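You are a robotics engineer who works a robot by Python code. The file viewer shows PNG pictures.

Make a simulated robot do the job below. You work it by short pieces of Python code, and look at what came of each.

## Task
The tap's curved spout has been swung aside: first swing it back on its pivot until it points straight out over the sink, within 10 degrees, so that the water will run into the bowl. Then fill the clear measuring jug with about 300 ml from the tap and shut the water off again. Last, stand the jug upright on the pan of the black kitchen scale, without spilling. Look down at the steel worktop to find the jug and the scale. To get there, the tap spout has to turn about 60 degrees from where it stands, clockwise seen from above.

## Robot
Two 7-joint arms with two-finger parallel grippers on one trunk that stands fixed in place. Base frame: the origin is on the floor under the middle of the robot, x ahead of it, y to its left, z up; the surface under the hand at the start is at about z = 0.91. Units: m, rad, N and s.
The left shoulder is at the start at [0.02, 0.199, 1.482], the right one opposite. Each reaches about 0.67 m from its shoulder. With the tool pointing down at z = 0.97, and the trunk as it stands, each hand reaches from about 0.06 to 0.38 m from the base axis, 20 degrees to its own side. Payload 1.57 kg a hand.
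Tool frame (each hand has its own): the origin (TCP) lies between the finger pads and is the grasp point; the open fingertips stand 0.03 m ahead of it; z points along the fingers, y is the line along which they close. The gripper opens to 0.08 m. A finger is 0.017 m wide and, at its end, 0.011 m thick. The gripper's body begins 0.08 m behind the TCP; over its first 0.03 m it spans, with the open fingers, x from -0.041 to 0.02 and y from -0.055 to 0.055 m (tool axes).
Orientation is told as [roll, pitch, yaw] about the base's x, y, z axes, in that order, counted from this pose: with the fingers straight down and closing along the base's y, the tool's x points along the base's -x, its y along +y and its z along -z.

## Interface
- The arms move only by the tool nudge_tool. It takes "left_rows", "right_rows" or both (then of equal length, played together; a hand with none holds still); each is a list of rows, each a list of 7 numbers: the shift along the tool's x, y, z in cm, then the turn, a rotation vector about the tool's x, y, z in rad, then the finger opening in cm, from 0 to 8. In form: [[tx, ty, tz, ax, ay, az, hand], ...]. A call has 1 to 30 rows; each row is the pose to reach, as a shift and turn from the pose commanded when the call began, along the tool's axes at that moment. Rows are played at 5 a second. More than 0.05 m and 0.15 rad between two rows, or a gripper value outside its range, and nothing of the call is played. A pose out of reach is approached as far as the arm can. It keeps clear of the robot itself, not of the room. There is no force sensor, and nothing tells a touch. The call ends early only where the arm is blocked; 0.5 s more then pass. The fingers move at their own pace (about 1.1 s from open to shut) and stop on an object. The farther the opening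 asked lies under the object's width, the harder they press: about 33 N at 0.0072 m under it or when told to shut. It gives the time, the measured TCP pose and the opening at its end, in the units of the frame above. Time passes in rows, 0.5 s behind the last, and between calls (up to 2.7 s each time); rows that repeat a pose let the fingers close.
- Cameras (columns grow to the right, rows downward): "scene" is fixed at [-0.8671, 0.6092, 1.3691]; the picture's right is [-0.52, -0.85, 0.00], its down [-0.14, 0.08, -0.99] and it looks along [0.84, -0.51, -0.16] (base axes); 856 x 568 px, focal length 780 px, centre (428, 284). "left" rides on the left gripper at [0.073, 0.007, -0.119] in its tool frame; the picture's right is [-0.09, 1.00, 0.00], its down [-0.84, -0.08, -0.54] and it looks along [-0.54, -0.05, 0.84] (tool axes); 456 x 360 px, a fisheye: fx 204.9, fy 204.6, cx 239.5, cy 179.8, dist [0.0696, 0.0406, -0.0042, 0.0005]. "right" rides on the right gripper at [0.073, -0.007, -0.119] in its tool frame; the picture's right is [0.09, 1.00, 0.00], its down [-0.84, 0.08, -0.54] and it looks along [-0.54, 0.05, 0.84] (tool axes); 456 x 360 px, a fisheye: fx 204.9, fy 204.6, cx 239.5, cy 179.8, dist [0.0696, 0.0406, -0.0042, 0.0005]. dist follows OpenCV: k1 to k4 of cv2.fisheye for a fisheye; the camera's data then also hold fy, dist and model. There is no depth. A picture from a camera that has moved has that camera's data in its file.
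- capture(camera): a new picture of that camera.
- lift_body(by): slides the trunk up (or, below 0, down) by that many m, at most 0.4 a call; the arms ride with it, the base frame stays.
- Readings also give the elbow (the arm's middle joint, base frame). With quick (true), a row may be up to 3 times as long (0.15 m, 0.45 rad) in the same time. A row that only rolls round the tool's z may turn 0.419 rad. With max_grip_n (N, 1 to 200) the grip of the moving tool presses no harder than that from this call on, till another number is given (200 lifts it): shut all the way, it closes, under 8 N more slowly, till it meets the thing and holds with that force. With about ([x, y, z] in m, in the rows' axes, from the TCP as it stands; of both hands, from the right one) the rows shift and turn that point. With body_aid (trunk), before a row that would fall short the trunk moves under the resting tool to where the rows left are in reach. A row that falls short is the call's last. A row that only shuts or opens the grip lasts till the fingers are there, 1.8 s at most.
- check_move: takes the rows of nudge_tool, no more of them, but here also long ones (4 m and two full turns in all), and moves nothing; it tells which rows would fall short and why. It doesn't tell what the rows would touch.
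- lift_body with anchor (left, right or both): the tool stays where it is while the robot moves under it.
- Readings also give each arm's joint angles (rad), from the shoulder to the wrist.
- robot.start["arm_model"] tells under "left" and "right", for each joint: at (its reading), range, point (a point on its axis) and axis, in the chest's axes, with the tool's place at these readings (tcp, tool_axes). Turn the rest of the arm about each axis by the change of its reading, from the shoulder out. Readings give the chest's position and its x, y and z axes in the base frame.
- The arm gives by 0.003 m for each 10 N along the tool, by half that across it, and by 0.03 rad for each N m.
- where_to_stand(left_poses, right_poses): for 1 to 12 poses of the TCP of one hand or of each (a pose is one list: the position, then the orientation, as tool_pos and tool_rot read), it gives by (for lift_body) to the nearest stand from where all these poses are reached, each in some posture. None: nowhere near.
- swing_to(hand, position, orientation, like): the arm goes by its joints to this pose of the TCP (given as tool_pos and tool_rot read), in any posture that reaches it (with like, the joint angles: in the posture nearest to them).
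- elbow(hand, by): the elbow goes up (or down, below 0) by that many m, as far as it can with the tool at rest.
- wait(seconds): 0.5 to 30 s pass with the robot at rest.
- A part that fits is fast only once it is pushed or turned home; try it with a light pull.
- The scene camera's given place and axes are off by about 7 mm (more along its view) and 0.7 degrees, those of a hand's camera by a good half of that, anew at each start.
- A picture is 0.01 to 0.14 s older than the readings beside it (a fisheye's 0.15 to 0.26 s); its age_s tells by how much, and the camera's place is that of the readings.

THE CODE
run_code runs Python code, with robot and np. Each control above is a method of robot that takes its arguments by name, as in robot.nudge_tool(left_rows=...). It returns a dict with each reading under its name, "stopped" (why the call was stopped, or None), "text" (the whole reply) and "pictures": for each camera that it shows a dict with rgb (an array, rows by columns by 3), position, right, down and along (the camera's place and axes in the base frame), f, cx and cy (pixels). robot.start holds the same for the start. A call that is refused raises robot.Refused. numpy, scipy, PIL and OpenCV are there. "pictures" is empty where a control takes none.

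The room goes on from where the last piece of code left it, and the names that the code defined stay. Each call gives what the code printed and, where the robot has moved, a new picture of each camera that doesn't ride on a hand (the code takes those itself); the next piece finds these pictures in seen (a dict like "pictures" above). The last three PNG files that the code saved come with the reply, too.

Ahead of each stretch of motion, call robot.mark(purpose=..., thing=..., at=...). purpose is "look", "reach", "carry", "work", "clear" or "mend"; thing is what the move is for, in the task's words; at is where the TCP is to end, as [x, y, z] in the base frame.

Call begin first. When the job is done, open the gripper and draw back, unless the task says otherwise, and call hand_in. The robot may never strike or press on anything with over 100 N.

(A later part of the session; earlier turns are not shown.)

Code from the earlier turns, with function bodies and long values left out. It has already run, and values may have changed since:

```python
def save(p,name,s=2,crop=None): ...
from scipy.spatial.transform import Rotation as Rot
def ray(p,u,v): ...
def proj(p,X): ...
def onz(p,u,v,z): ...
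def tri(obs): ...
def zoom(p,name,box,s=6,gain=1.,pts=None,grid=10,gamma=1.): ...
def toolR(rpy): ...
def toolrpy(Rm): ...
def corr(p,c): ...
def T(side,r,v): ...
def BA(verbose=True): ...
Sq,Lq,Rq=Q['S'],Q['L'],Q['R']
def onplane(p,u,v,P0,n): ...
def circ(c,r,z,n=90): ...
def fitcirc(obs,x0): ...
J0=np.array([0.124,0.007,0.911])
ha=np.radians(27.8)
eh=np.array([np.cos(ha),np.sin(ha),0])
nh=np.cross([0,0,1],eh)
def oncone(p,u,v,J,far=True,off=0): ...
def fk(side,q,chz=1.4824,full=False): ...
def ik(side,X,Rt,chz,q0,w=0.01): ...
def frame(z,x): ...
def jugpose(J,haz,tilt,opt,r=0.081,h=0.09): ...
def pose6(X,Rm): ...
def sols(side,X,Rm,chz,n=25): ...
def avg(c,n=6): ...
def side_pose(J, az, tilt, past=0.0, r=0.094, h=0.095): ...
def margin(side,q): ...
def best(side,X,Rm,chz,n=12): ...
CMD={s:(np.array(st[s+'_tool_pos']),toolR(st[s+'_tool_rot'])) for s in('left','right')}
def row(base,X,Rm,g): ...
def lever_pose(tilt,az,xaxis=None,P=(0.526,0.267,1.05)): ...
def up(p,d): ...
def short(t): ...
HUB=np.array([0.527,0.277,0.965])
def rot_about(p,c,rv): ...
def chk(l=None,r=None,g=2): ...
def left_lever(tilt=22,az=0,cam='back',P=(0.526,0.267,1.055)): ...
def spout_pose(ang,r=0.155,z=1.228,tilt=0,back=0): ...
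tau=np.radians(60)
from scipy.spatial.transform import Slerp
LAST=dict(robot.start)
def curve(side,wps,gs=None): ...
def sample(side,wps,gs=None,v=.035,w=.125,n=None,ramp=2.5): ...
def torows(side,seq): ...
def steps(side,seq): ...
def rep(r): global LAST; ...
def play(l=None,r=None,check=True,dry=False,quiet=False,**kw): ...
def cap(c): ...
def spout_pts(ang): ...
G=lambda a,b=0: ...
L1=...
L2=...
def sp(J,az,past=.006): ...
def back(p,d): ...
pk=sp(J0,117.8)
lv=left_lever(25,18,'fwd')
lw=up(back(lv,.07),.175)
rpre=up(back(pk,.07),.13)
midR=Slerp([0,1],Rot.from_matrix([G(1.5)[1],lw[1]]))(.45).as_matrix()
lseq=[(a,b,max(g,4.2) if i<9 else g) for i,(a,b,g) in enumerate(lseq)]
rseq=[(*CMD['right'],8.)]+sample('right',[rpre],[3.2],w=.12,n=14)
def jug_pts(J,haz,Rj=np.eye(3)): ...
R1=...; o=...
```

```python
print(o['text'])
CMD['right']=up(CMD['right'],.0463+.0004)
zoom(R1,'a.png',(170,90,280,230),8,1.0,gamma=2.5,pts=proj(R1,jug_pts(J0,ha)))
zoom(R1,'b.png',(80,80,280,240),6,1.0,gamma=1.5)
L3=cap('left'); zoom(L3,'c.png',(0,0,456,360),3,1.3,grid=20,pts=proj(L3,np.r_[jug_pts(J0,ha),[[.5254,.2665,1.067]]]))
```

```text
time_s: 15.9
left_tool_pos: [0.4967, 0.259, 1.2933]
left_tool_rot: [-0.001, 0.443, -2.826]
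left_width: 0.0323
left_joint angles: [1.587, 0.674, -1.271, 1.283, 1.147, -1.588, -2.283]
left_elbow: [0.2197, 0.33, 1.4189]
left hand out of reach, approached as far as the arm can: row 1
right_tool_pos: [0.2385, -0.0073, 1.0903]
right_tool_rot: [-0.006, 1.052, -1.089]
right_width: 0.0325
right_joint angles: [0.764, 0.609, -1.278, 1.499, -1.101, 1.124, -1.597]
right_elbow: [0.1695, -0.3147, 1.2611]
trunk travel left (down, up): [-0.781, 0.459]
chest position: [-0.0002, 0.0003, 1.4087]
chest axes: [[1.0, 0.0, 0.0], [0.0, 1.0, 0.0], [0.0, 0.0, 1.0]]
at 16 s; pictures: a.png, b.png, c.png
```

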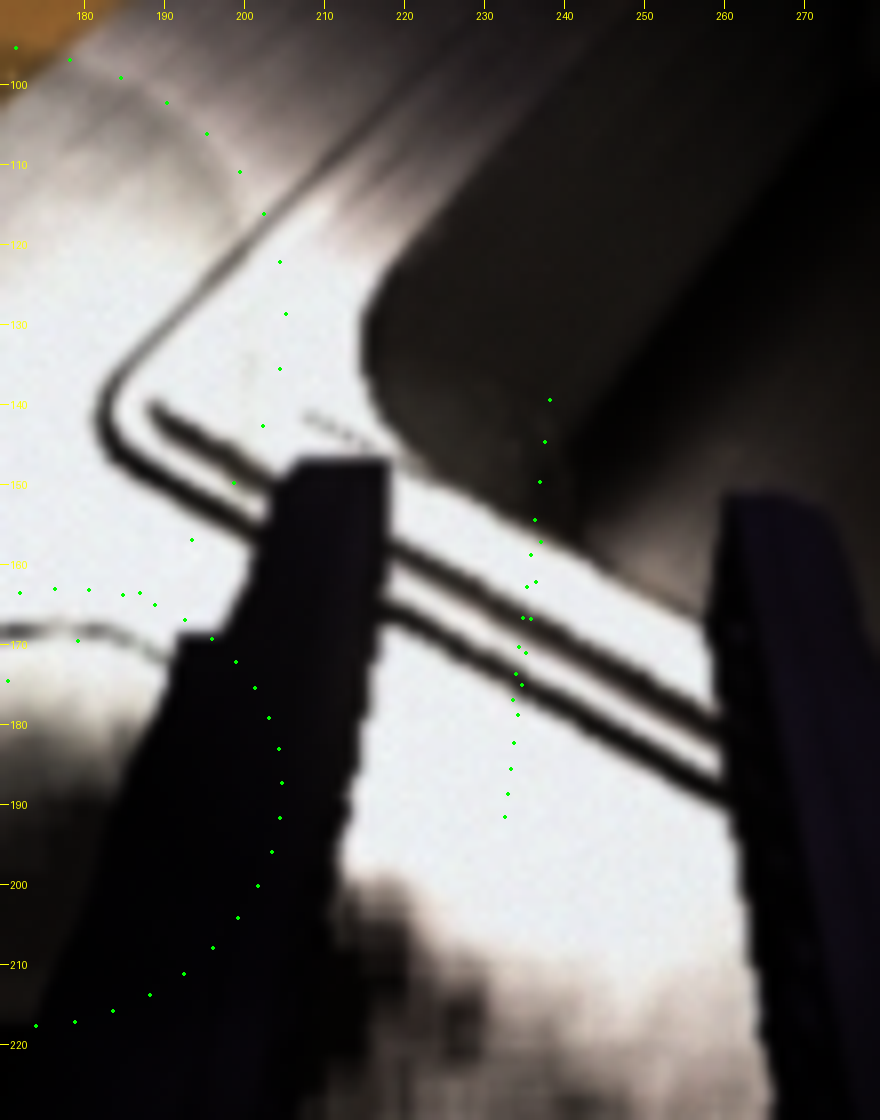

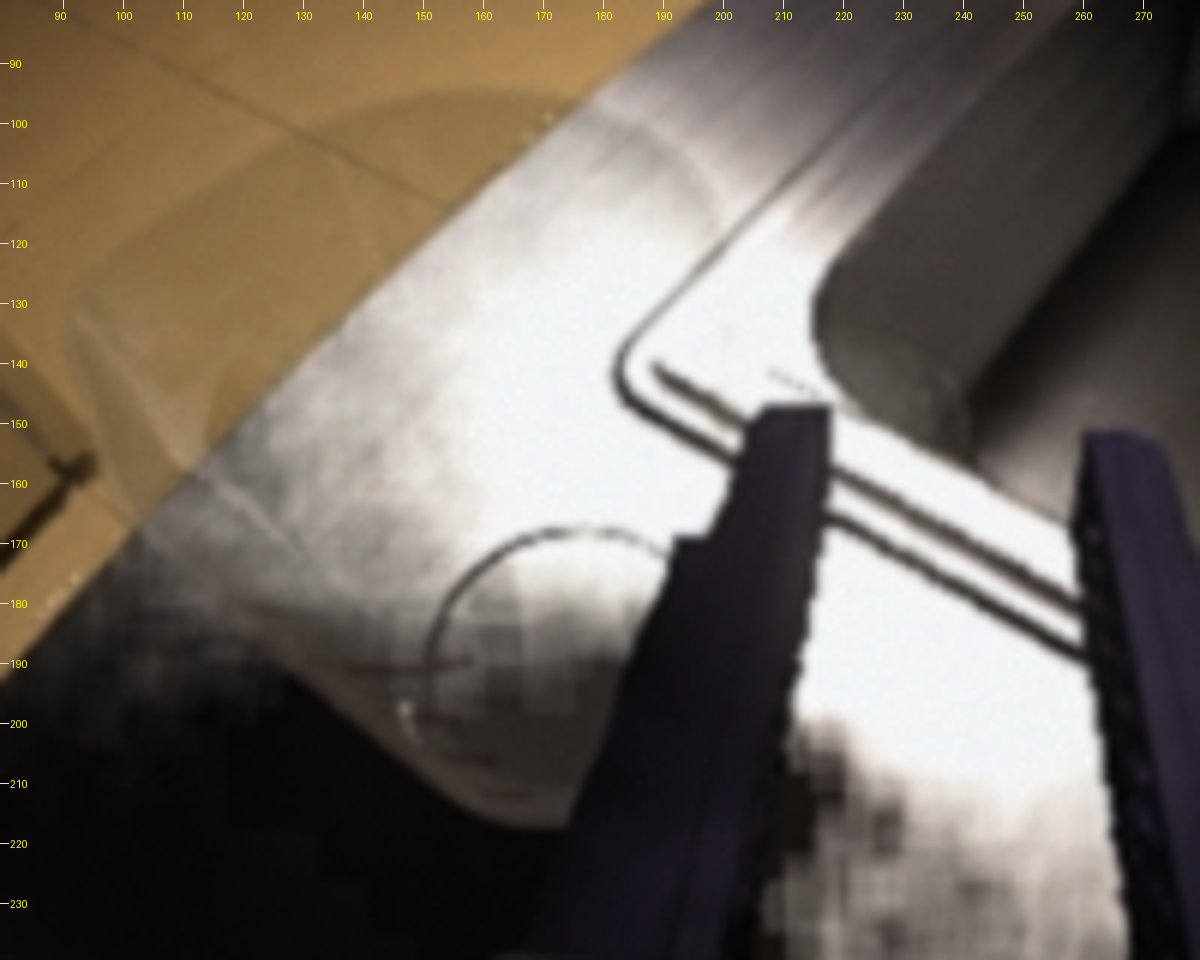

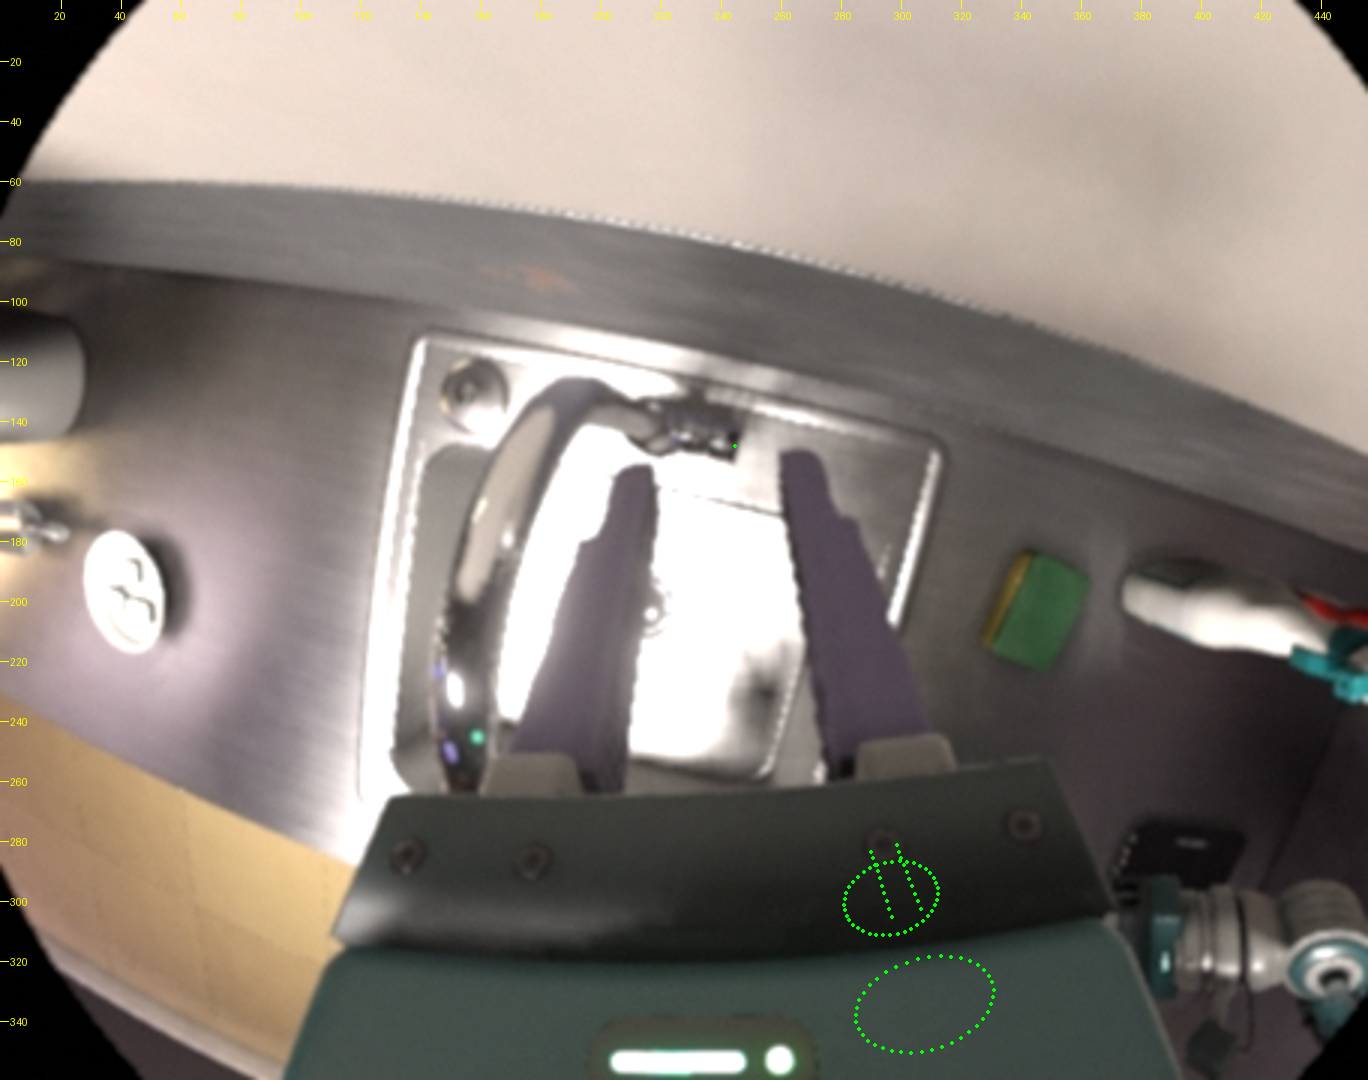

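```python
Ra=avg('right',6)
def stretch(p,lo,hi):
    q=dict(p); q['rgb']=np.clip((p['rgb'].astype(float)-lo)/(hi-lo),0,1)*255; return q
hp=np.array([J0+eh*r+nh*t+[0,0,z] for r,z in [(.06,.135),(.07,.135),(.08,.135),(.088,.131),(.094,.12)] for t in(-.012,.012)])
zoom(stretch(Ra,70,130),'a.png',(190,110,270,200),10,1.0,pts=proj(Ra,hp))
zoom(stretch(Ra,225,255),'b.png',(190,110,270,210),10,1.0,pts=proj(Ra,hp))
pk=sp(J0,117.8)
seq=sample('right',[back(pk,.05),pk],v=.02)
play(r=seq,dry=True); print([p[0].round(3).tolist() for p in seq])
```

```text
CHECK every row is in reach [(8, np.float64(0.02), 0.0)]
[[0.238, -0.007, 1.086], [0.237, -0.006, 1.073], [0.234, -0.001, 1.053], [0.231, 0.006, 1.037], [0.226, 0.016, 1.025], [0.217, 0.031, 1.015], [0.212, 0.042, 1.01], [0.21, 0.046, 1.009]]
at 16 s; pictures: scene, a.png, b.png
```

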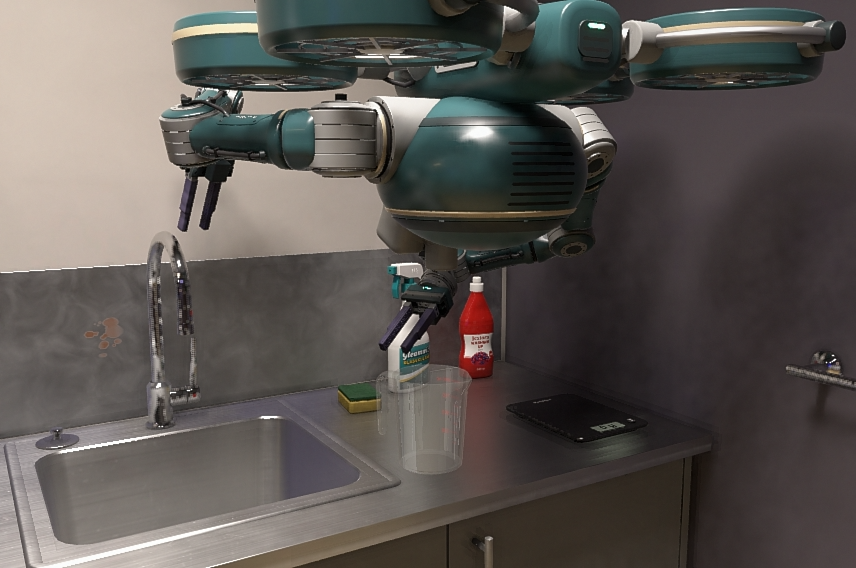

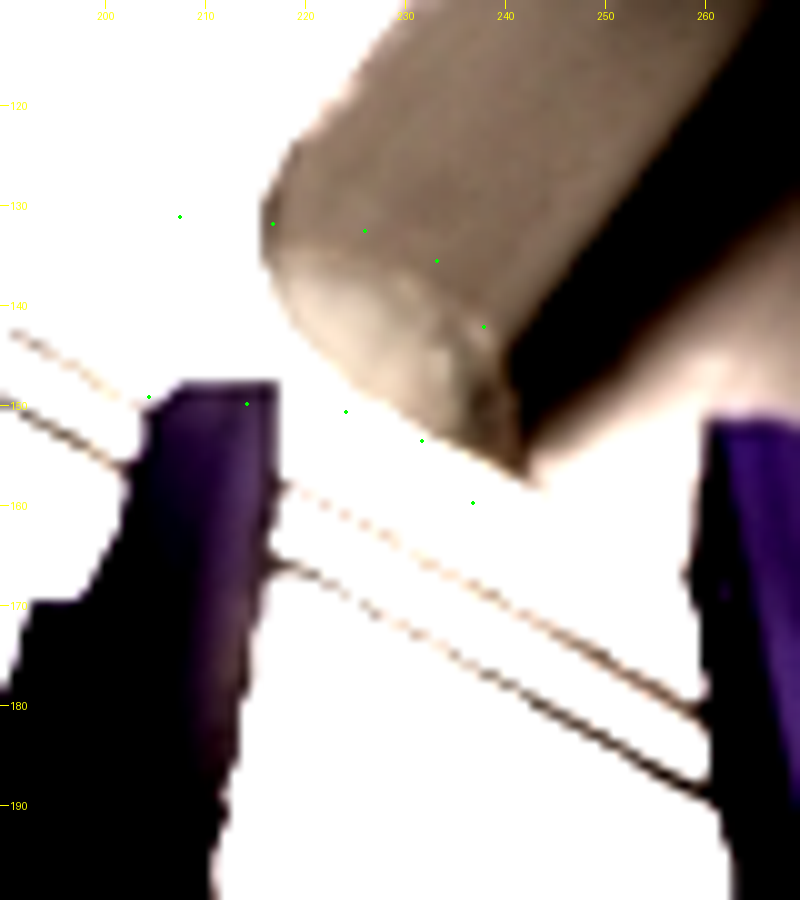

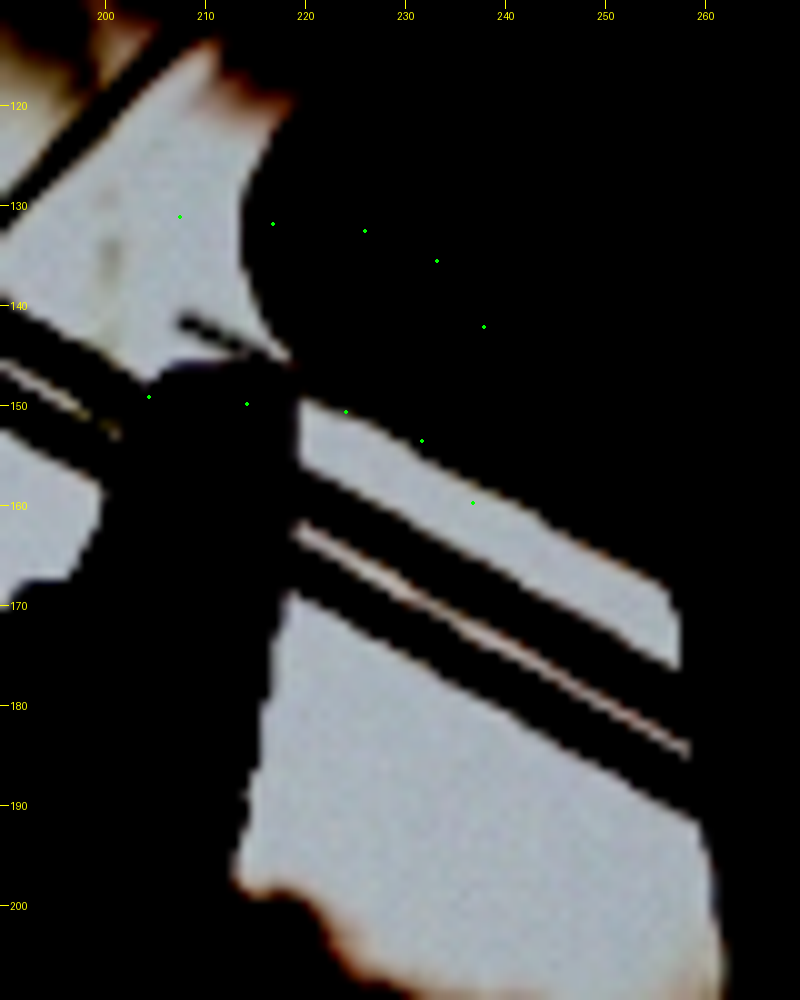

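```python
pk=sp(J0,117.8,past=.007)
pk=(pk[0]-eh*.0005,pk[1])
seq=sample('right',[back(pk,.052),pk],v=.018)
seq+=[(*pk,0.)]
robot.mark(purpose='reach',thing='measuring jug',at=pk[0].tolist())
o=play(r=seq)
if o:
    R2=avg('right',2); zoom(R2,'a.png',(0,0,456,360),3,1.1,pts=proj(R2,jug_pts(J0,ha)),grid=20)
    S3=cap('scene'); zoom(S3,'b.png',(355,335,495,490),7,1.6,pts=proj(S3,jug_pts(J0,ha)))
```

```text
t 19.3 stopped None chest [-0.0002, 0.0003, 1.4087]
left [0.4967 0.2591 1.2928] err mm [-1.2  1.2 -0.6] rot err [ 0.003 -0.006  0.002] w 0.0323 q [1.587, 0.675, -1.272, 1.285, 1.145, -1.587, -2.283] elbow [0.2197, 0.33, 1.4189]
right [0.2103 0.0459 1.0105] err mm [0.8 0.7 1. ] rot err [-0.001  0.009  0.001] w 0.0094 q [0.625, 0.344, -1.337, 1.173, -1.171, 1.021, -1.773] elbow [0.1619, -0.2569, 1.2249]
at 19 s; pictures: scene, a.png, b.png
```

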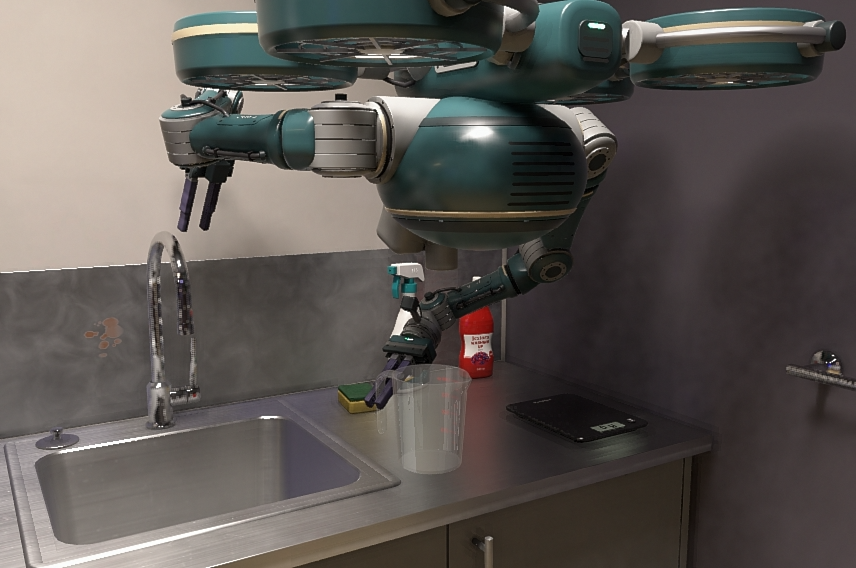

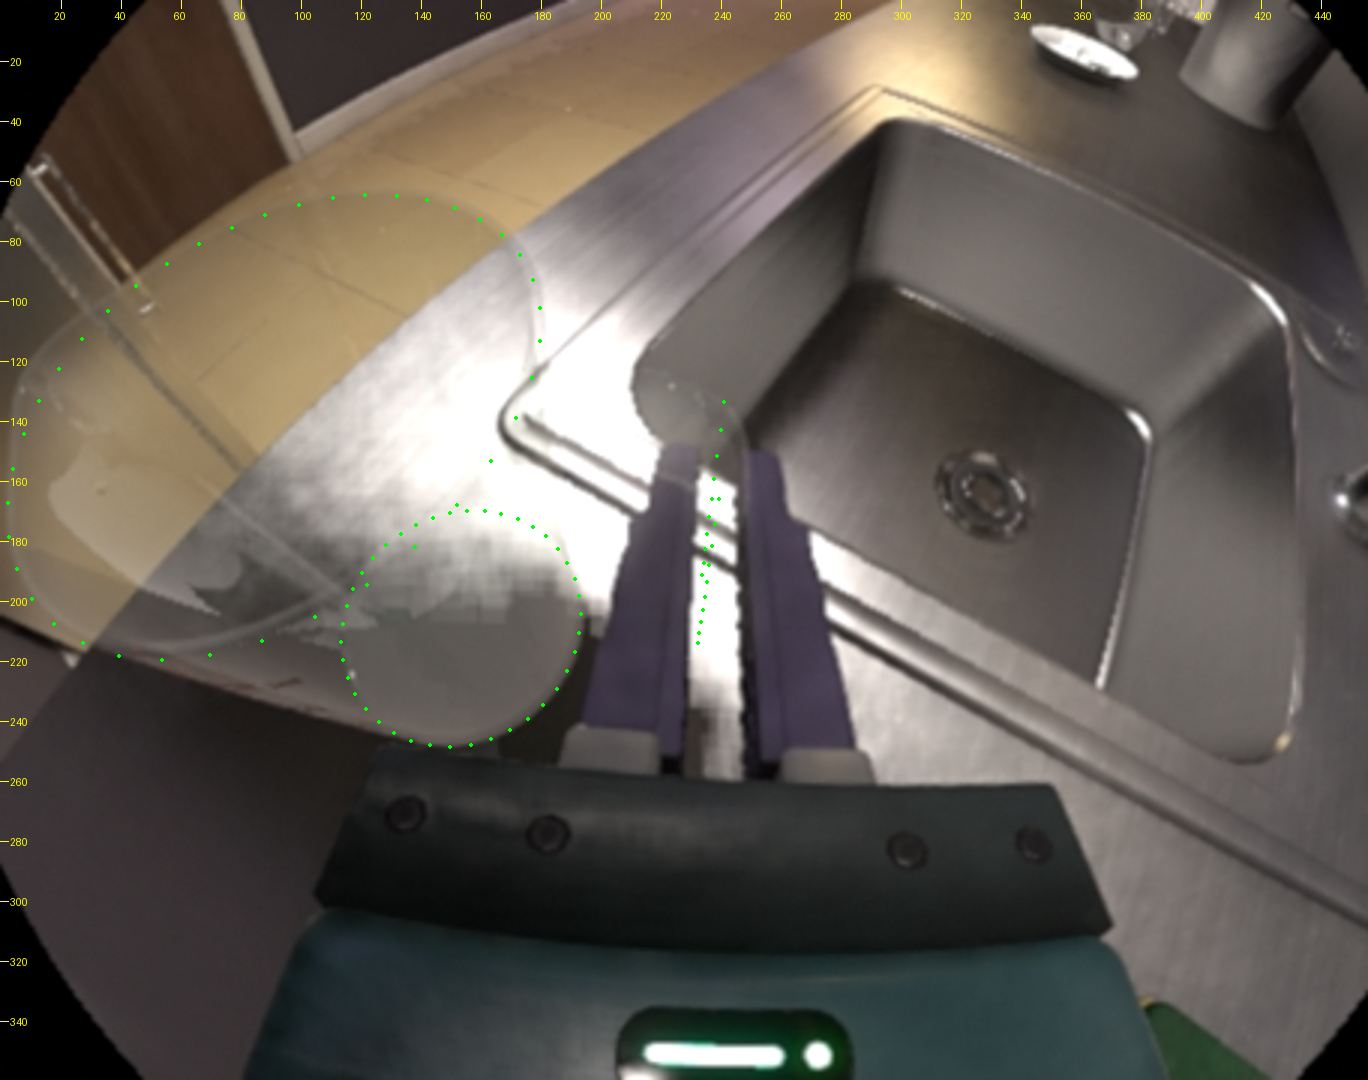

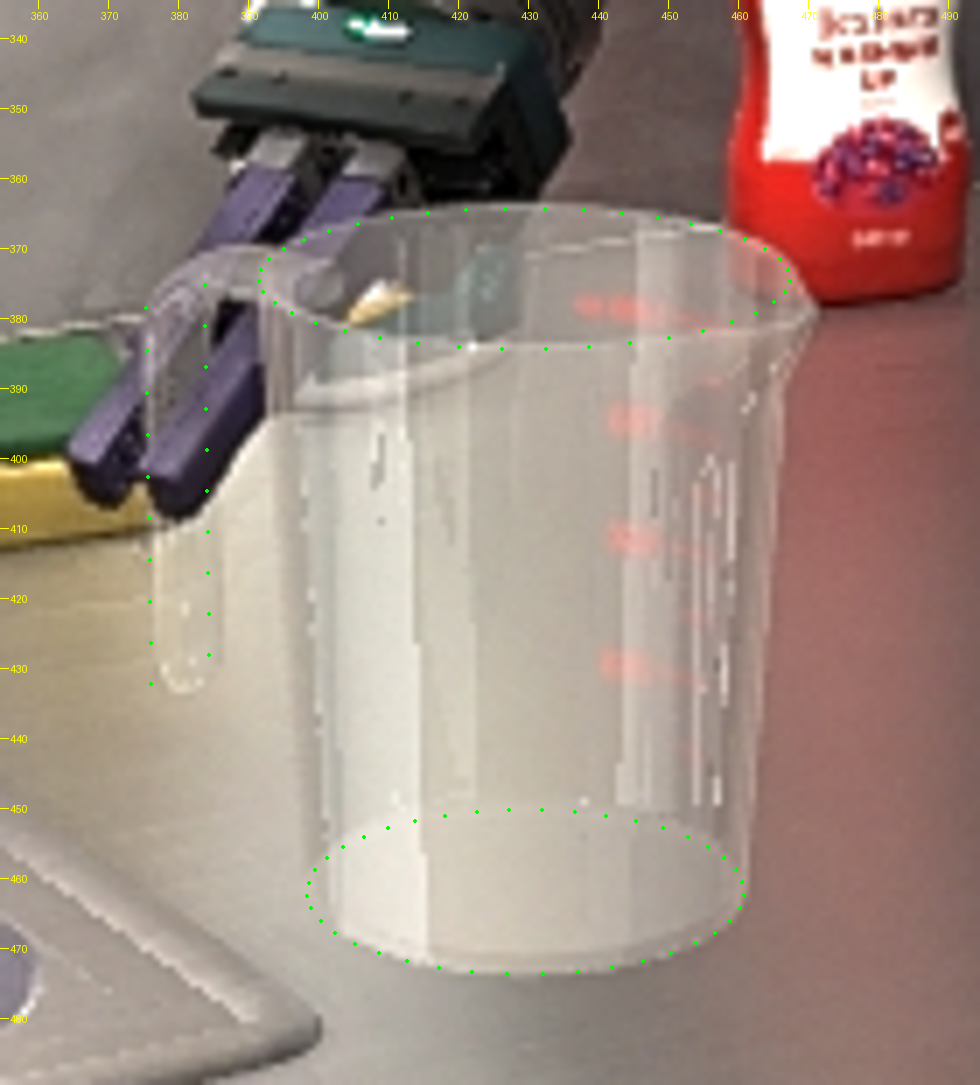

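```python
Rj0=Rot.from_euler('z',ha).as_matrix()   # jug frame: x along the handle
JT=(pk[1].T@(J0-pk[0]),pk[1].T@Rj0)      # jug in the tool frame
def jp(J,az):
    Rj=Rot.from_euler('z',np.radians(az-90)).as_matrix(); Rm=Rj@JT[1].T
    return np.array(J)-Rm@JT[0],Rm
def jug_now(r=None):
    r=r or LAST; X=np.array(r['right_tool_pos']);Rm=toolR(r['right_tool_rot']); return X+Rm@JT[0],Rm@JT[1]
mid=jp([.265,.15,.942],80)
seq=sample('right',[jp(J0+[.004,.003,.024],117.8),jp([.185,.07,.944],102),mid],v=.022,w=.08)
robot.mark(purpose='carry',thing='measuring jug',at=jp([.333,.307,.92],53)[0].tolist())
o=play(r=seq)
if o:
    Jn,Rj=jug_now(); print(Jn)
    R3=avg('right',2); zoom(R3,'a.png',(0,0,456,360),3,1.1,pts=proj(R3,jug_pts(Jn,0,Rj)),grid=20)
```

```text
t 22.2 stopped None chest [-0.0002, 0.0003, 1.4086]
left [0.4967 0.2591 1.2929] err mm [-1.2  1.2 -0.5] rot err [ 0.003 -0.006  0.002] w 0.0323 q [1.587, 0.675, -1.272, 1.285, 1.145, -1.587, -2.283] elbow [0.2197, 0.33, 1.4189]
right [0.3574 0.1286 1.0404] err mm [ 1.4  0.8 -0.1] rot err [ 0.003 -0.002 -0.001] w 0.0093 q [0.719, 0.105, -1.288, 0.991, -1.311, 0.492, -1.278] elbow [0.1824, -0.1984, 1.2341]
[0.2666 0.1513 0.9418]
at 22 s; pictures: scene, a.png
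```

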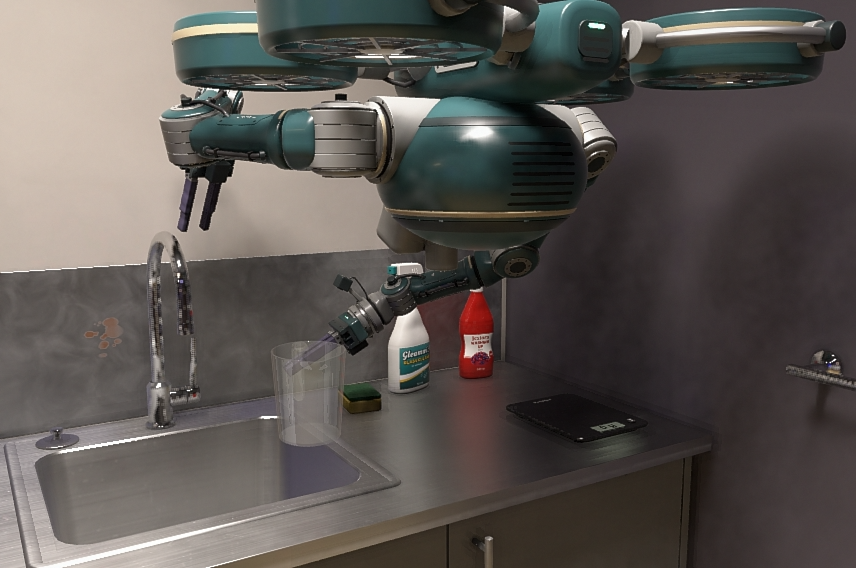

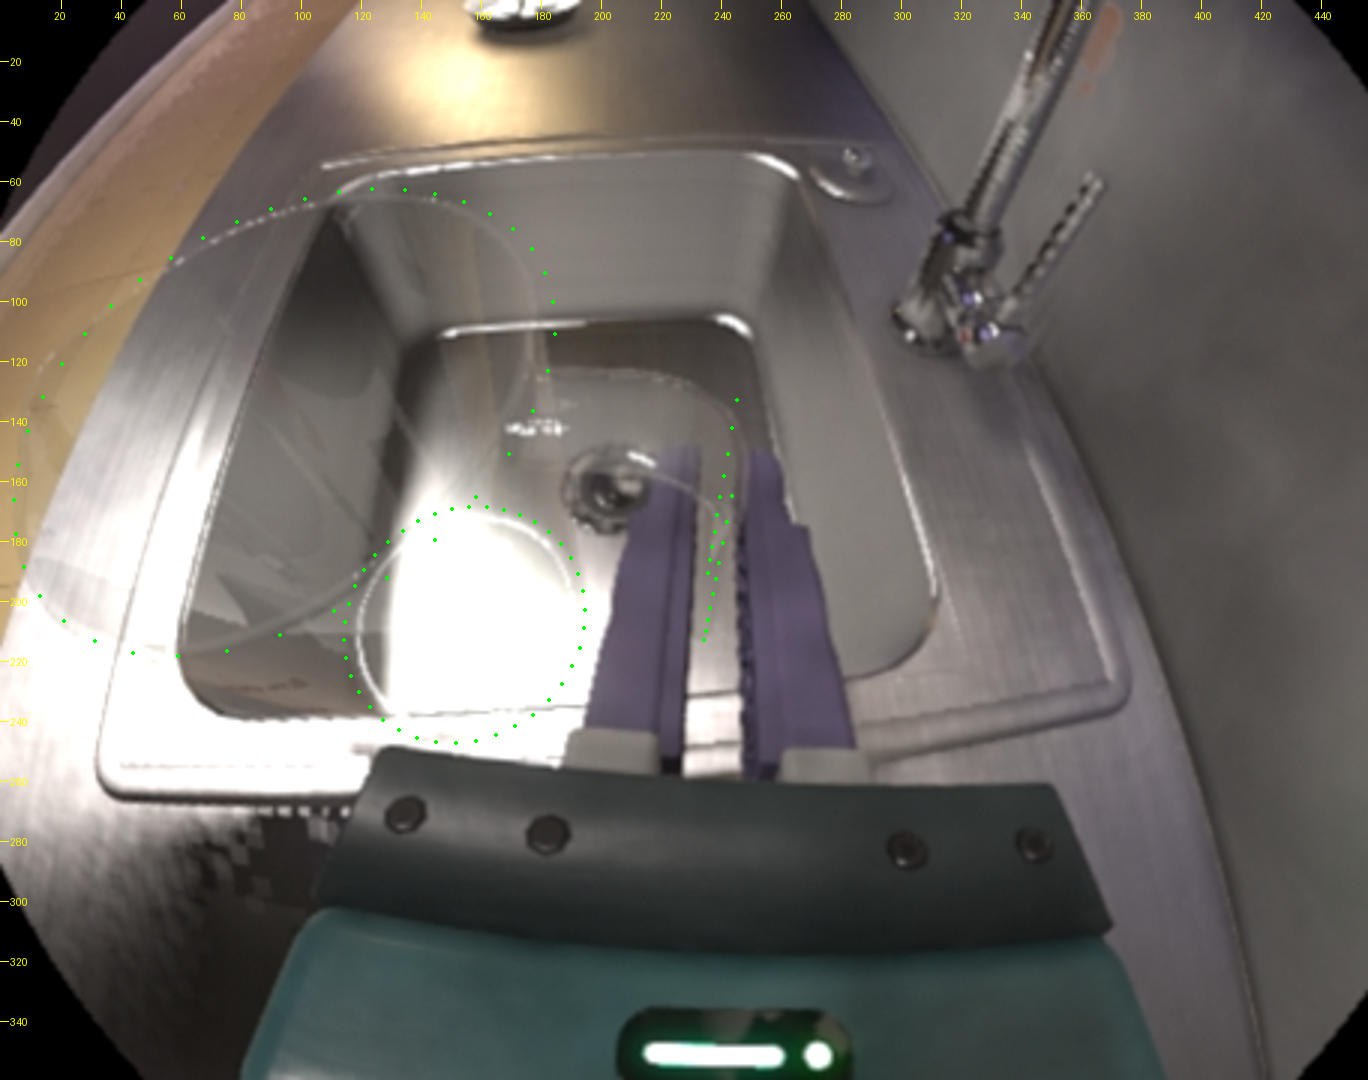

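```python
Ra=avg('right',5); zoom(Ra,'a.png',(285,45,385,135),11,1.4)
def segd(P_,a,b):
    t=np.clip((P_-a)@(b-a)/((b-a)@(b-a)),0,1); return np.linalg.norm(P_-(a+t[:,None]*(b-a)),axis=1).min()
def left_clear(q,chz):
    X,Rm,pts,ax=fk('left',q,chz,True); sp_=spout_pts(1.8)
    return dict(upper=segd(sp_,pts[1],pts[3])-.012,fore=segd(sp_,pts[3],pts[5])-.012,fore2=segd(sp_,pts[4],pts[5])-.012,hand=segd(sp_,pts[5],X-.08*Rm[:,2])-.012,cam=np.linalg.norm(sp_-(X+Rm@[.073,.007,-.119]),axis=1).min()-.012),pts[[3,4,5]].round(3)
q=np.array(LAST['left_joint angles'])
for chz in [1.3,1.25,1.21,1.182]: print(chz,left_clear(q,chz))
q2,e=ik('left',*lv,1.182,q); print(q2,e,left_clear(q2,1.182))
for d in [.2,.226,.245]:
  for jz in [.92,.905]:
    fl=jp([.333,.307,jz],53)
    print(d,jz,chk(None,[up(mid,d),up(fl,d)],0))
```

```text
1.3 ({'upper': np.float64(0.15089708089068776), 'fore': np.float64(0.11537923348342115), 'fore2': np.float64(0.10757407223817324), 'hand': np.float64(0.0678940398638421), 'cam': np.float64(0.09968787433179849)}, array([[0.222, 0.329, 1.311],
       [0.293, 0.312, 1.33 ],
       [0.412, 0.231, 1.374]]))
1.25 ({'upper': np.float64(0.12580294548014354), 'fore': np.float64(0.07871680646874193), 'fore2': np.float64(0.06931607819483238), 'hand': np.float64(0.07358041266995305), 'cam': np.float64(0.0717268543806122)}, array([[0.222, 0.329, 1.261],
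       [0.293, 0.312, 1.28 ],
       [0.412, 0.231, 1.324]]))
1.21 ({'upper': np.float64(0.11180983774531997), 'fore': np.float64(0.056271010246880346), 'fore2': np.float64(0.044820189666264845), 'hand': np.float64(0.07908205985210348), 'cam': np.float64(0.06182175697816171)}, array([[0.222, 0.329, 1.221],
       [0.293, 0.312, 1.24 ],
       [0.412, 0.231, 1.284]]))
1.182 ({'upper': np.float64(0.10609937806891423), 'fore': np.float64(0.04556001510390485), 'fore2': np.float64(0.03291087426074567), 'hand': np.float64(0.08250928144286425), 'cam': np.float64(0.06096123861444326)}, array([[0.222, 0.329, 1.193],
       [0.293, 0.312, 1.212],
       [0.412, 0.231, 1.256]]))
[ 1.5874  0.5629 -1.2846  1.0096  1.1314 -1.4995 -2.4253] 0.00016261209305517185 ({'upper': np.float64(0.09452458474206209), 'fore': np.float64(0.041837033612286065), 'fore2': np.float64(0.027378504553365702), 'hand': np.float64(0.0690248880229552), 'cam': np.float64(0.05578636703545105)}, array([[0.236, 0.305, 1.193],
       [0.309, 0.3  , 1.207],
       [0.441, 0.24 , 1.245]]))
0.2 0.92 every row is in reach
0.2 0.905 every row is in reach
0.226 0.92 every row is in reach
0.226 0.905 every row is in reach
0.245 0.92 every row is in reach
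0.245 0.905 every row is in reach
at 22 s; pictures: scene, a.png
```

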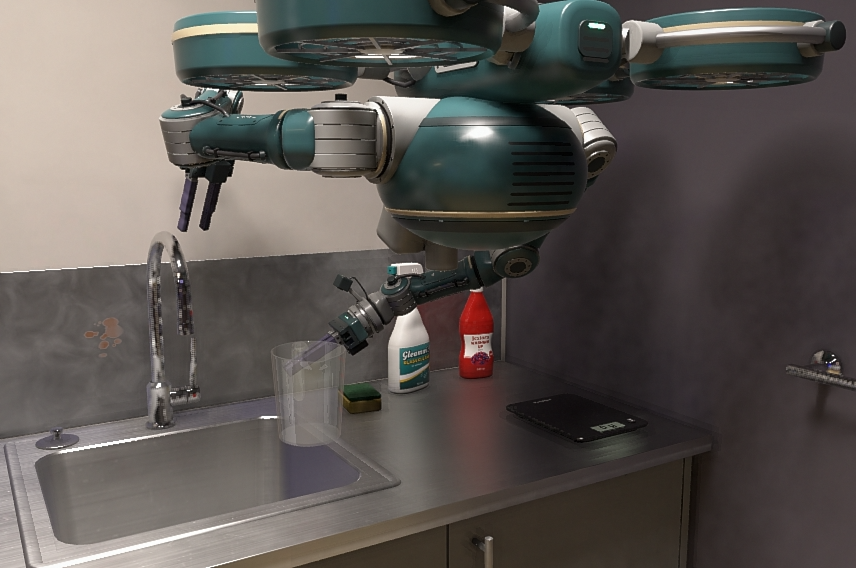

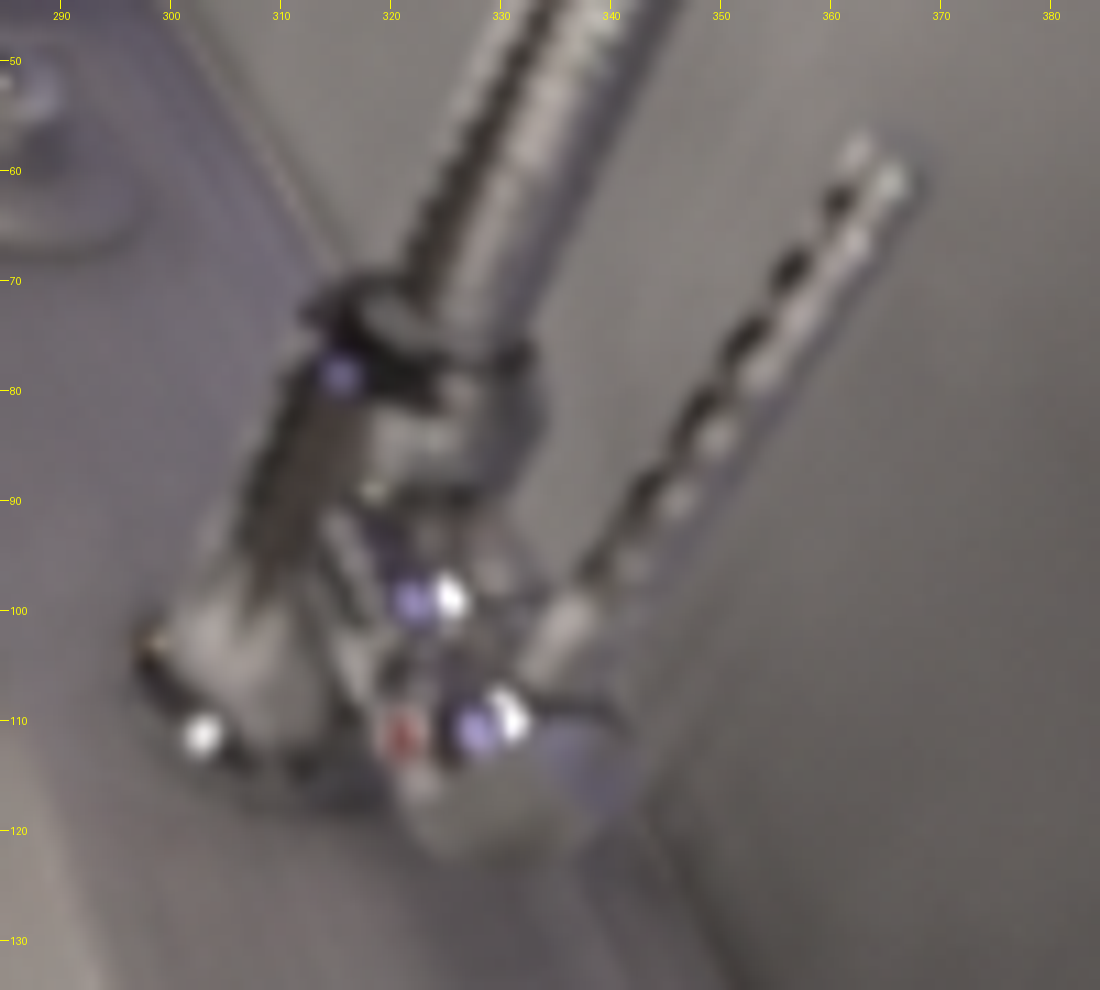

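```python
def right_pts(p):
    X,Rm=p
    return {'cam':X+Rm@[.075,-.007,-.122],'body':X+Rm@[0,0,-.1],'wrist':X+Rm@[0,0,-.21]}
def lr_clear(q,chz,rp):
    X,Rm,pts,ax=fk('left',q,chz,True); P_=np.array(list(right_pts(rp).values()))
    segs=[(pts[1],pts[3]),(pts[3],pts[4]),(pts[4],pts[5]),(pts[5],X-.08*Rm[:,2])]
    return min(segd(P_[:1],*s) for s in segs),min(segd(P_[1:],*s) for s in segs)
qc=np.array(LAST['left_joint angles'])
for chz,jz in [(1.2,.92),(1.185,.905)]:
  fl=jp([.333,.307,jz],53)
  for lt,laz in [(25,18),(20,30),(22,45),(25,45),(25,60),(28,50)]:
    l_=left_lever(lt,laz,'fwd',(.5255,.267,1.055))
    q2,e=ik('left',*l_,chz,qc); c,pts=left_clear(q2,chz)
    q3,e3=ik('left',*rot_about(l_,HUB,[.22,0,0]),chz,q2)
    print(chz,lt,laz,round(e,4),round(e3,4),'q4',q2[3].round(2),'spout',round(c['fore2'],3),round(c['hand'],3),round(c['cam'],3),'R',np.round(lr_clear(q2,chz,fl),3),np.round(lr_clear(q3,chz,fl),3),pts[[0,2]].tolist())
```

```text
1.2 25 18 0.0002 0.0 q4 1.04 spout 0.027 0.069 0.056 R [0.115 0.172] [0.082 0.154] [[0.234, 0.309, 1.202], [0.441, 0.24, 1.245]]
1.2 20 30 0.0 0.0 q4 0.75 spout 0.044 0.069 0.051 R [0.11  0.179] [0.081 0.159] [[0.249, 0.273, 1.213], [0.463, 0.231, 1.252]]
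1.2 22 45 0.0001 0.0001 q4 0.65 spout 0.061 0.076 0.045 R [0.098 0.174] [0.072 0.146] [[0.254, 0.252, 1.215], [0.47, 0.211, 1.25]]
1.2 25 45 0.0 0.0 q4 0.79 spout 0.057 0.079 0.048 R [0.095 0.171] [0.068 0.146] [[0.252, 0.264, 1.21], [0.463, 0.204, 1.245]]
1.2 25 60 0.0003 0.0025 q4 0.23 spout 0.105 0.082 0.043 R [0.086 0.141] [0.074 0.109] [[0.259, 0.194, 1.224], [0.481, 0.19, 1.245]]
1.2 28 50 0.0 0.0 q4 0.8 spout 0.063 0.083 0.05 R [0.088 0.165] [0.063 0.14 ] [[0.253, 0.259, 1.208], [0.462, 0.191, 1.24]]
1.185 25 18 0.0002 0.0 q4 1.02 spout 0.027 0.069 0.056 R [0.123 0.178] [0.093 0.162] [[0.235, 0.306, 1.194], [0.441, 0.24, 1.245]]
1.185 20 30 0.0 0.0 q4 0.71 spout 0.045 0.069 0.051 R [0.118 0.185] [0.091 0.169] [[0.249, 0.269, 1.206], [0.463, 0.231, 1.252]]
1.185 22 45 0.0001 0.0001 q4 0.61 spout 0.063 0.076 0.045 R [0.107 0.182] [0.083 0.15 ] [[0.254, 0.248, 1.208], [0.47, 0.211, 1.25]]
1.185 25 45 0.0 0.0 q4 0.76 spout 0.058 0.079 0.048 R [0.105 0.18 ] [0.079 0.154] [[0.252, 0.261, 1.203], [0.463, 0.204, 1.245]]
1.185 25 60 0.0015 0.0031 q4 0.23 spout 0.104 0.083 0.043 R [0.096 0.147] [0.084 0.116] [[0.259, 0.194, 1.216], [0.479, 0.19, 1.245]]
1.185 28 50 0.0 0.0 q4 0.78 spout 0.064 0.083 0.05 R [0.098 0.175] [0.074 0.145] [[0.253, 0.256, 1.201], [0.462, 0.191, 1.24]]
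at 22 s; pictures: none, as the robot has not moved
```

```python
print('lever tip',tri([(Sq,193,337),(Lq,201,209),(L1,253.7,65),(L2,276,25),(Ra,365,59.5)]),'rod foot',tri([(Sq,192.5,387),(Ra,333.5,104.5)]),'dot',tri([(Sq,194,394.5),(Ra,321,111.7),(Lq,208,179)]))
laz=42; lv=left_lever(25,laz,'fwd',(.5255,.267,1.055)); fz=np.array([np.cos(np.radians(laz)),np.sin(np.radians(laz)),0])
DZ=.224
lpre=(lv[0]-.036*fz+[0,0,.010],lv[1])
seq=sample('left',[up(lpre,DZ)],w=.11,ramp=1.5)
robot.mark(purpose='reach',thing='tap lever',at=lv[0].tolist())
o=play(l=seq)
if o:
    q=np.array(o['left_joint angles'])
    for chz in [1.25,1.21,1.185]: print(chz,left_clear(q,chz))
```

```text
lever tip (array([0.5264, 0.266 , 1.0655]), [array([-0.3,  0.8]), array([ 0.2, -0. ]), array([0.5, 0.1]), array([ 1.3, -0.3]), array([-0.5, -1.3])]) rod foot (array([0.5255, 0.2722, 0.9764]), [array([-0.8, -1.2]), array([-0.8,  1.5])]) dot (array([0.5111, 0.2721, 0.9637]), [array([ 0.2, -0. ]), array([ 0.4, -0.1]), array([ 0.2, -0.3])])
t 23.7 stopped None chest [-0.0002, 0.0002, 1.4086]
left [0.4986 0.2449 1.2877] err mm [-0.1  2.  -1.3] rot err [-0.002 -0.003  0.004] w 0.0323 q [1.602, 0.485, -1.304, 1.114, 1.04, -1.717, -1.876] elbow [0.2418, 0.2856, 1.4237]
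right [0.3573 0.1283 1.0403] err mm [ 1.3  0.5 -0.2] rot err [ 0.003 -0.002  0.001] w 0.0093 q [0.719, 0.105, -1.288, 0.991, -1.311, 0.492, -1.278] elbow [0.1824, -0.1984, 1.2341]
1.25 ({'upper': np.float64(0.11368853112022055), 'fore': np.float64(0.09449464175923458), 'fore2': np.float64(0.07873313886604917), 'hand': np.float64(0.10218311997764098), 'cam': np.float64(0.07572464999674672)}, array([[0.243, 0.288, 1.264],
       [0.314, 0.269, 1.28 ],
       [0.432, 0.185, 1.319]]))
1.21 ({'upper': np.float64(0.09882579996300604), 'fore': np.float64(0.07744492868756855), 'fore2': np.float64(0.06037207706159145), 'hand': np.float64(0.10887428897516287), 'cam': np.float64(0.0680350049887658)}, array([[0.243, 0.288, 1.224],
       [0.314, 0.269, 1.24 ],
       [0.432, 0.185, 1.279]]))
1.185 ({'upper': np.float64(0.09305316639652167), 'fore': np.float64(0.07054496693040642), 'fore2': np.float64(0.05297975875865063), 'hand': np.float64(0.10892091878119556), 'cam': np.float64(0.06800889595065839)}, array([[0.243, 0.288, 1.199],
       [0.314, 0.269, 1.215],
       [0.432, 0.185, 1.254]]))
at 24 s; pictures: scene
```

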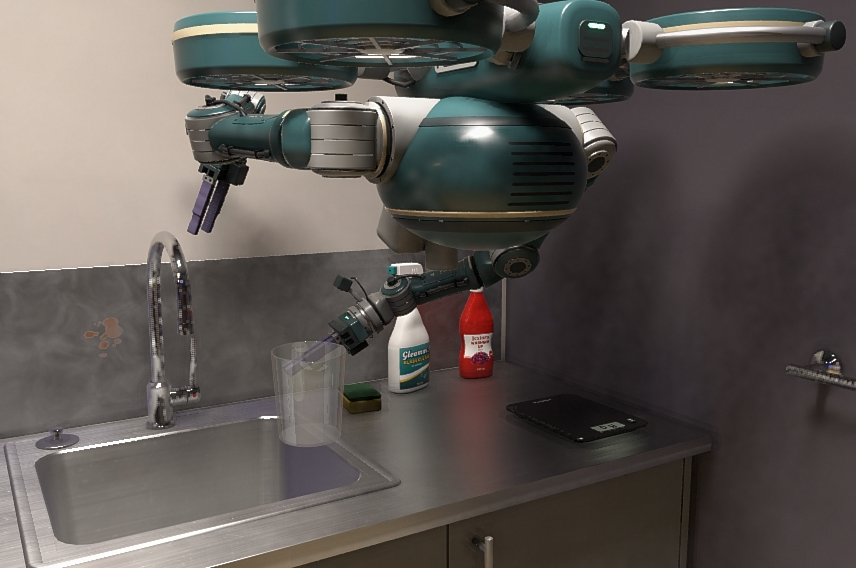

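```python
robot.mark(purpose='carry',thing='measuring jug',at=jp([.333,.309,.905],53)[0].tolist())
z0=LAST['chest position'][2]
o=robot.lift_body(by=-DZ,anchor='right'); dz=o['chest position'][2]-z0; print(dz,[l for l in o['text'].split('\n') if 'reach' in l or 'short' in l])
CMD['left']=up(CMD['left'],-DZ if abs(dz+DZ)<.003 else dz); rep(o)
L4=avg('left',3); zoom(L4,'a.png',(0,0,456,360),3,1.2,grid=20,pts=proj(L4,np.array([[.526,.2665,1.0665],[.526,.272,.978]])))
```

```text
-0.2249000000000001 []
t 27.8 stopped None chest [0.0002, -0.0001, 1.1837]
left [0.4995 0.2446 1.0653] err mm [0.8 1.7 0.3] rot err [-0.002 -0.004  0.002] w 0.0323 q [1.609, 0.487, -1.306, 1.115, 1.044, -1.721, -1.878] elbow [0.2448, 0.289, 1.197]
right [0.3559 0.1287 1.0417] err mm [-0.1  0.9  1.2] rot err [ 0.003 -0.002  0.001] w 0.0093 q [1.333, 0.361, -1.429, 1.717, -1.682, 0.609, -0.119] elbow [0.2491, -0.2591, 1.1322]
at 28 s; pictures: scene, a.png
```

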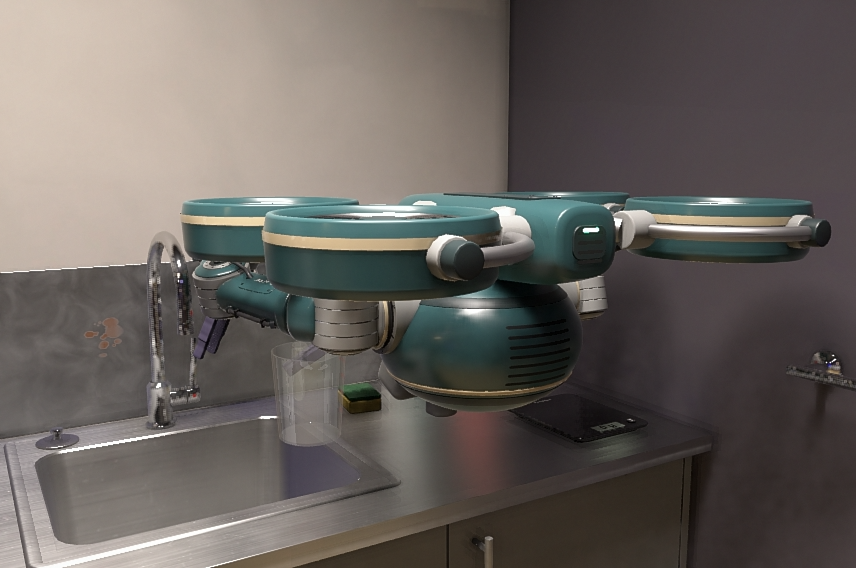

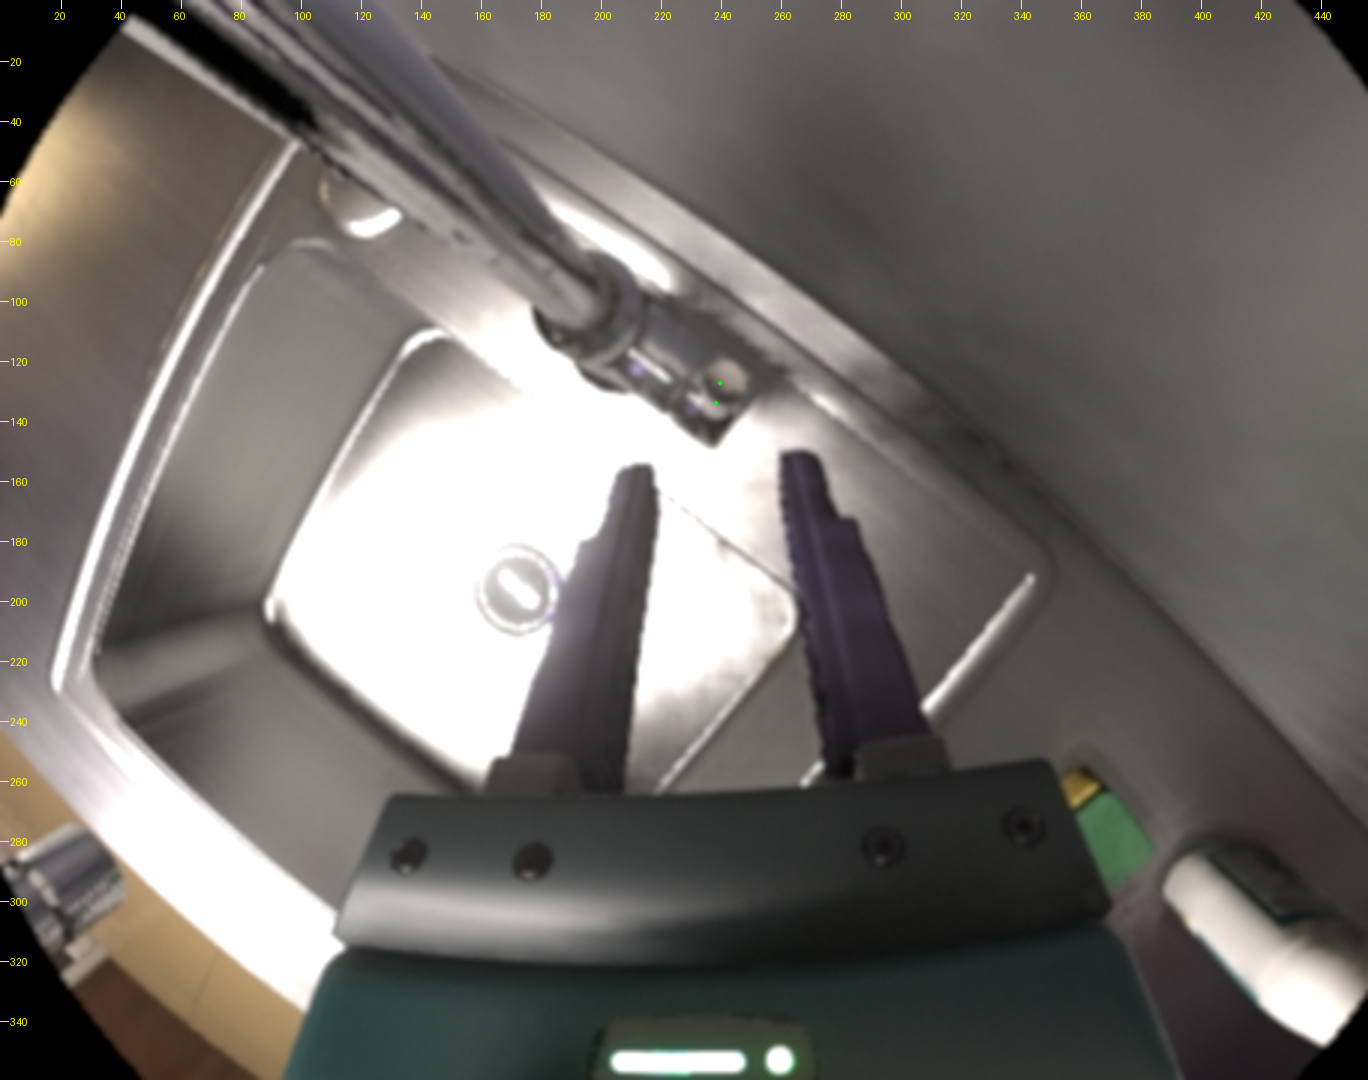

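```python
tipL=onz(L4,241.3,126.3,1.066); 
Xl=np.array(LAST['left_tool_pos']);Rl=toolR(LAST['left_tool_rot'])
# in commanded-pose terms
tipC=CMD['left'][0]+CMD['left'][1]@(Rl.T@(tipL-Xl)); print(tipL,tipC)
S4=cap('scene'); print('nozzle',onplane(S4,185.7,334,np.array([.338,0,0]),np.array([1,0,0])))
lv=left_lever(25,laz,'fwd',(tipC[0],tipC[1]+.0008,1.054))
HUB=np.array([tipC[0],tipC[1]+.012,.964])
for J in [(.333,.309,.905),(.336,.316,.905),(.338,.322,.905),(.336,.316,.895)]:
    for az in [50,55]:
        fl=jp(J,az)
        print(J,az,chk([CMD['left'],CMD['left'],lv]+[rot_about(lv,HUB,[a,0,0]) for a in(.15,.25,.35)]+[lv,(lv[0]+[-.03,0,-.005],lv[1])],[jp([.30,.23,.93],66),fl],0))
```

```text
[0.5273 0.2659 1.066 ] [0.5266 0.2642 1.0656]
nozzle [0.338  0.324  1.1142]
(0.333, 0.309, 0.905) 50 every row is in reach
(0.333, 0.309, 0.905) 55 every row is in reach
(0.336, 0.316, 0.905) 50 every row is in reach
(0.336, 0.316, 0.905) 55 every row is in reach
(0.338, 0.322, 0.905) 50 every row is in reach
(0.338, 0.322, 0.905) 55 every row is in reach
(0.336, 0.316, 0.895) 50 every row is in reach
(0.336, 0.316, 0.895) 55 every row is in reach
at 28 s; pictures: scene
```

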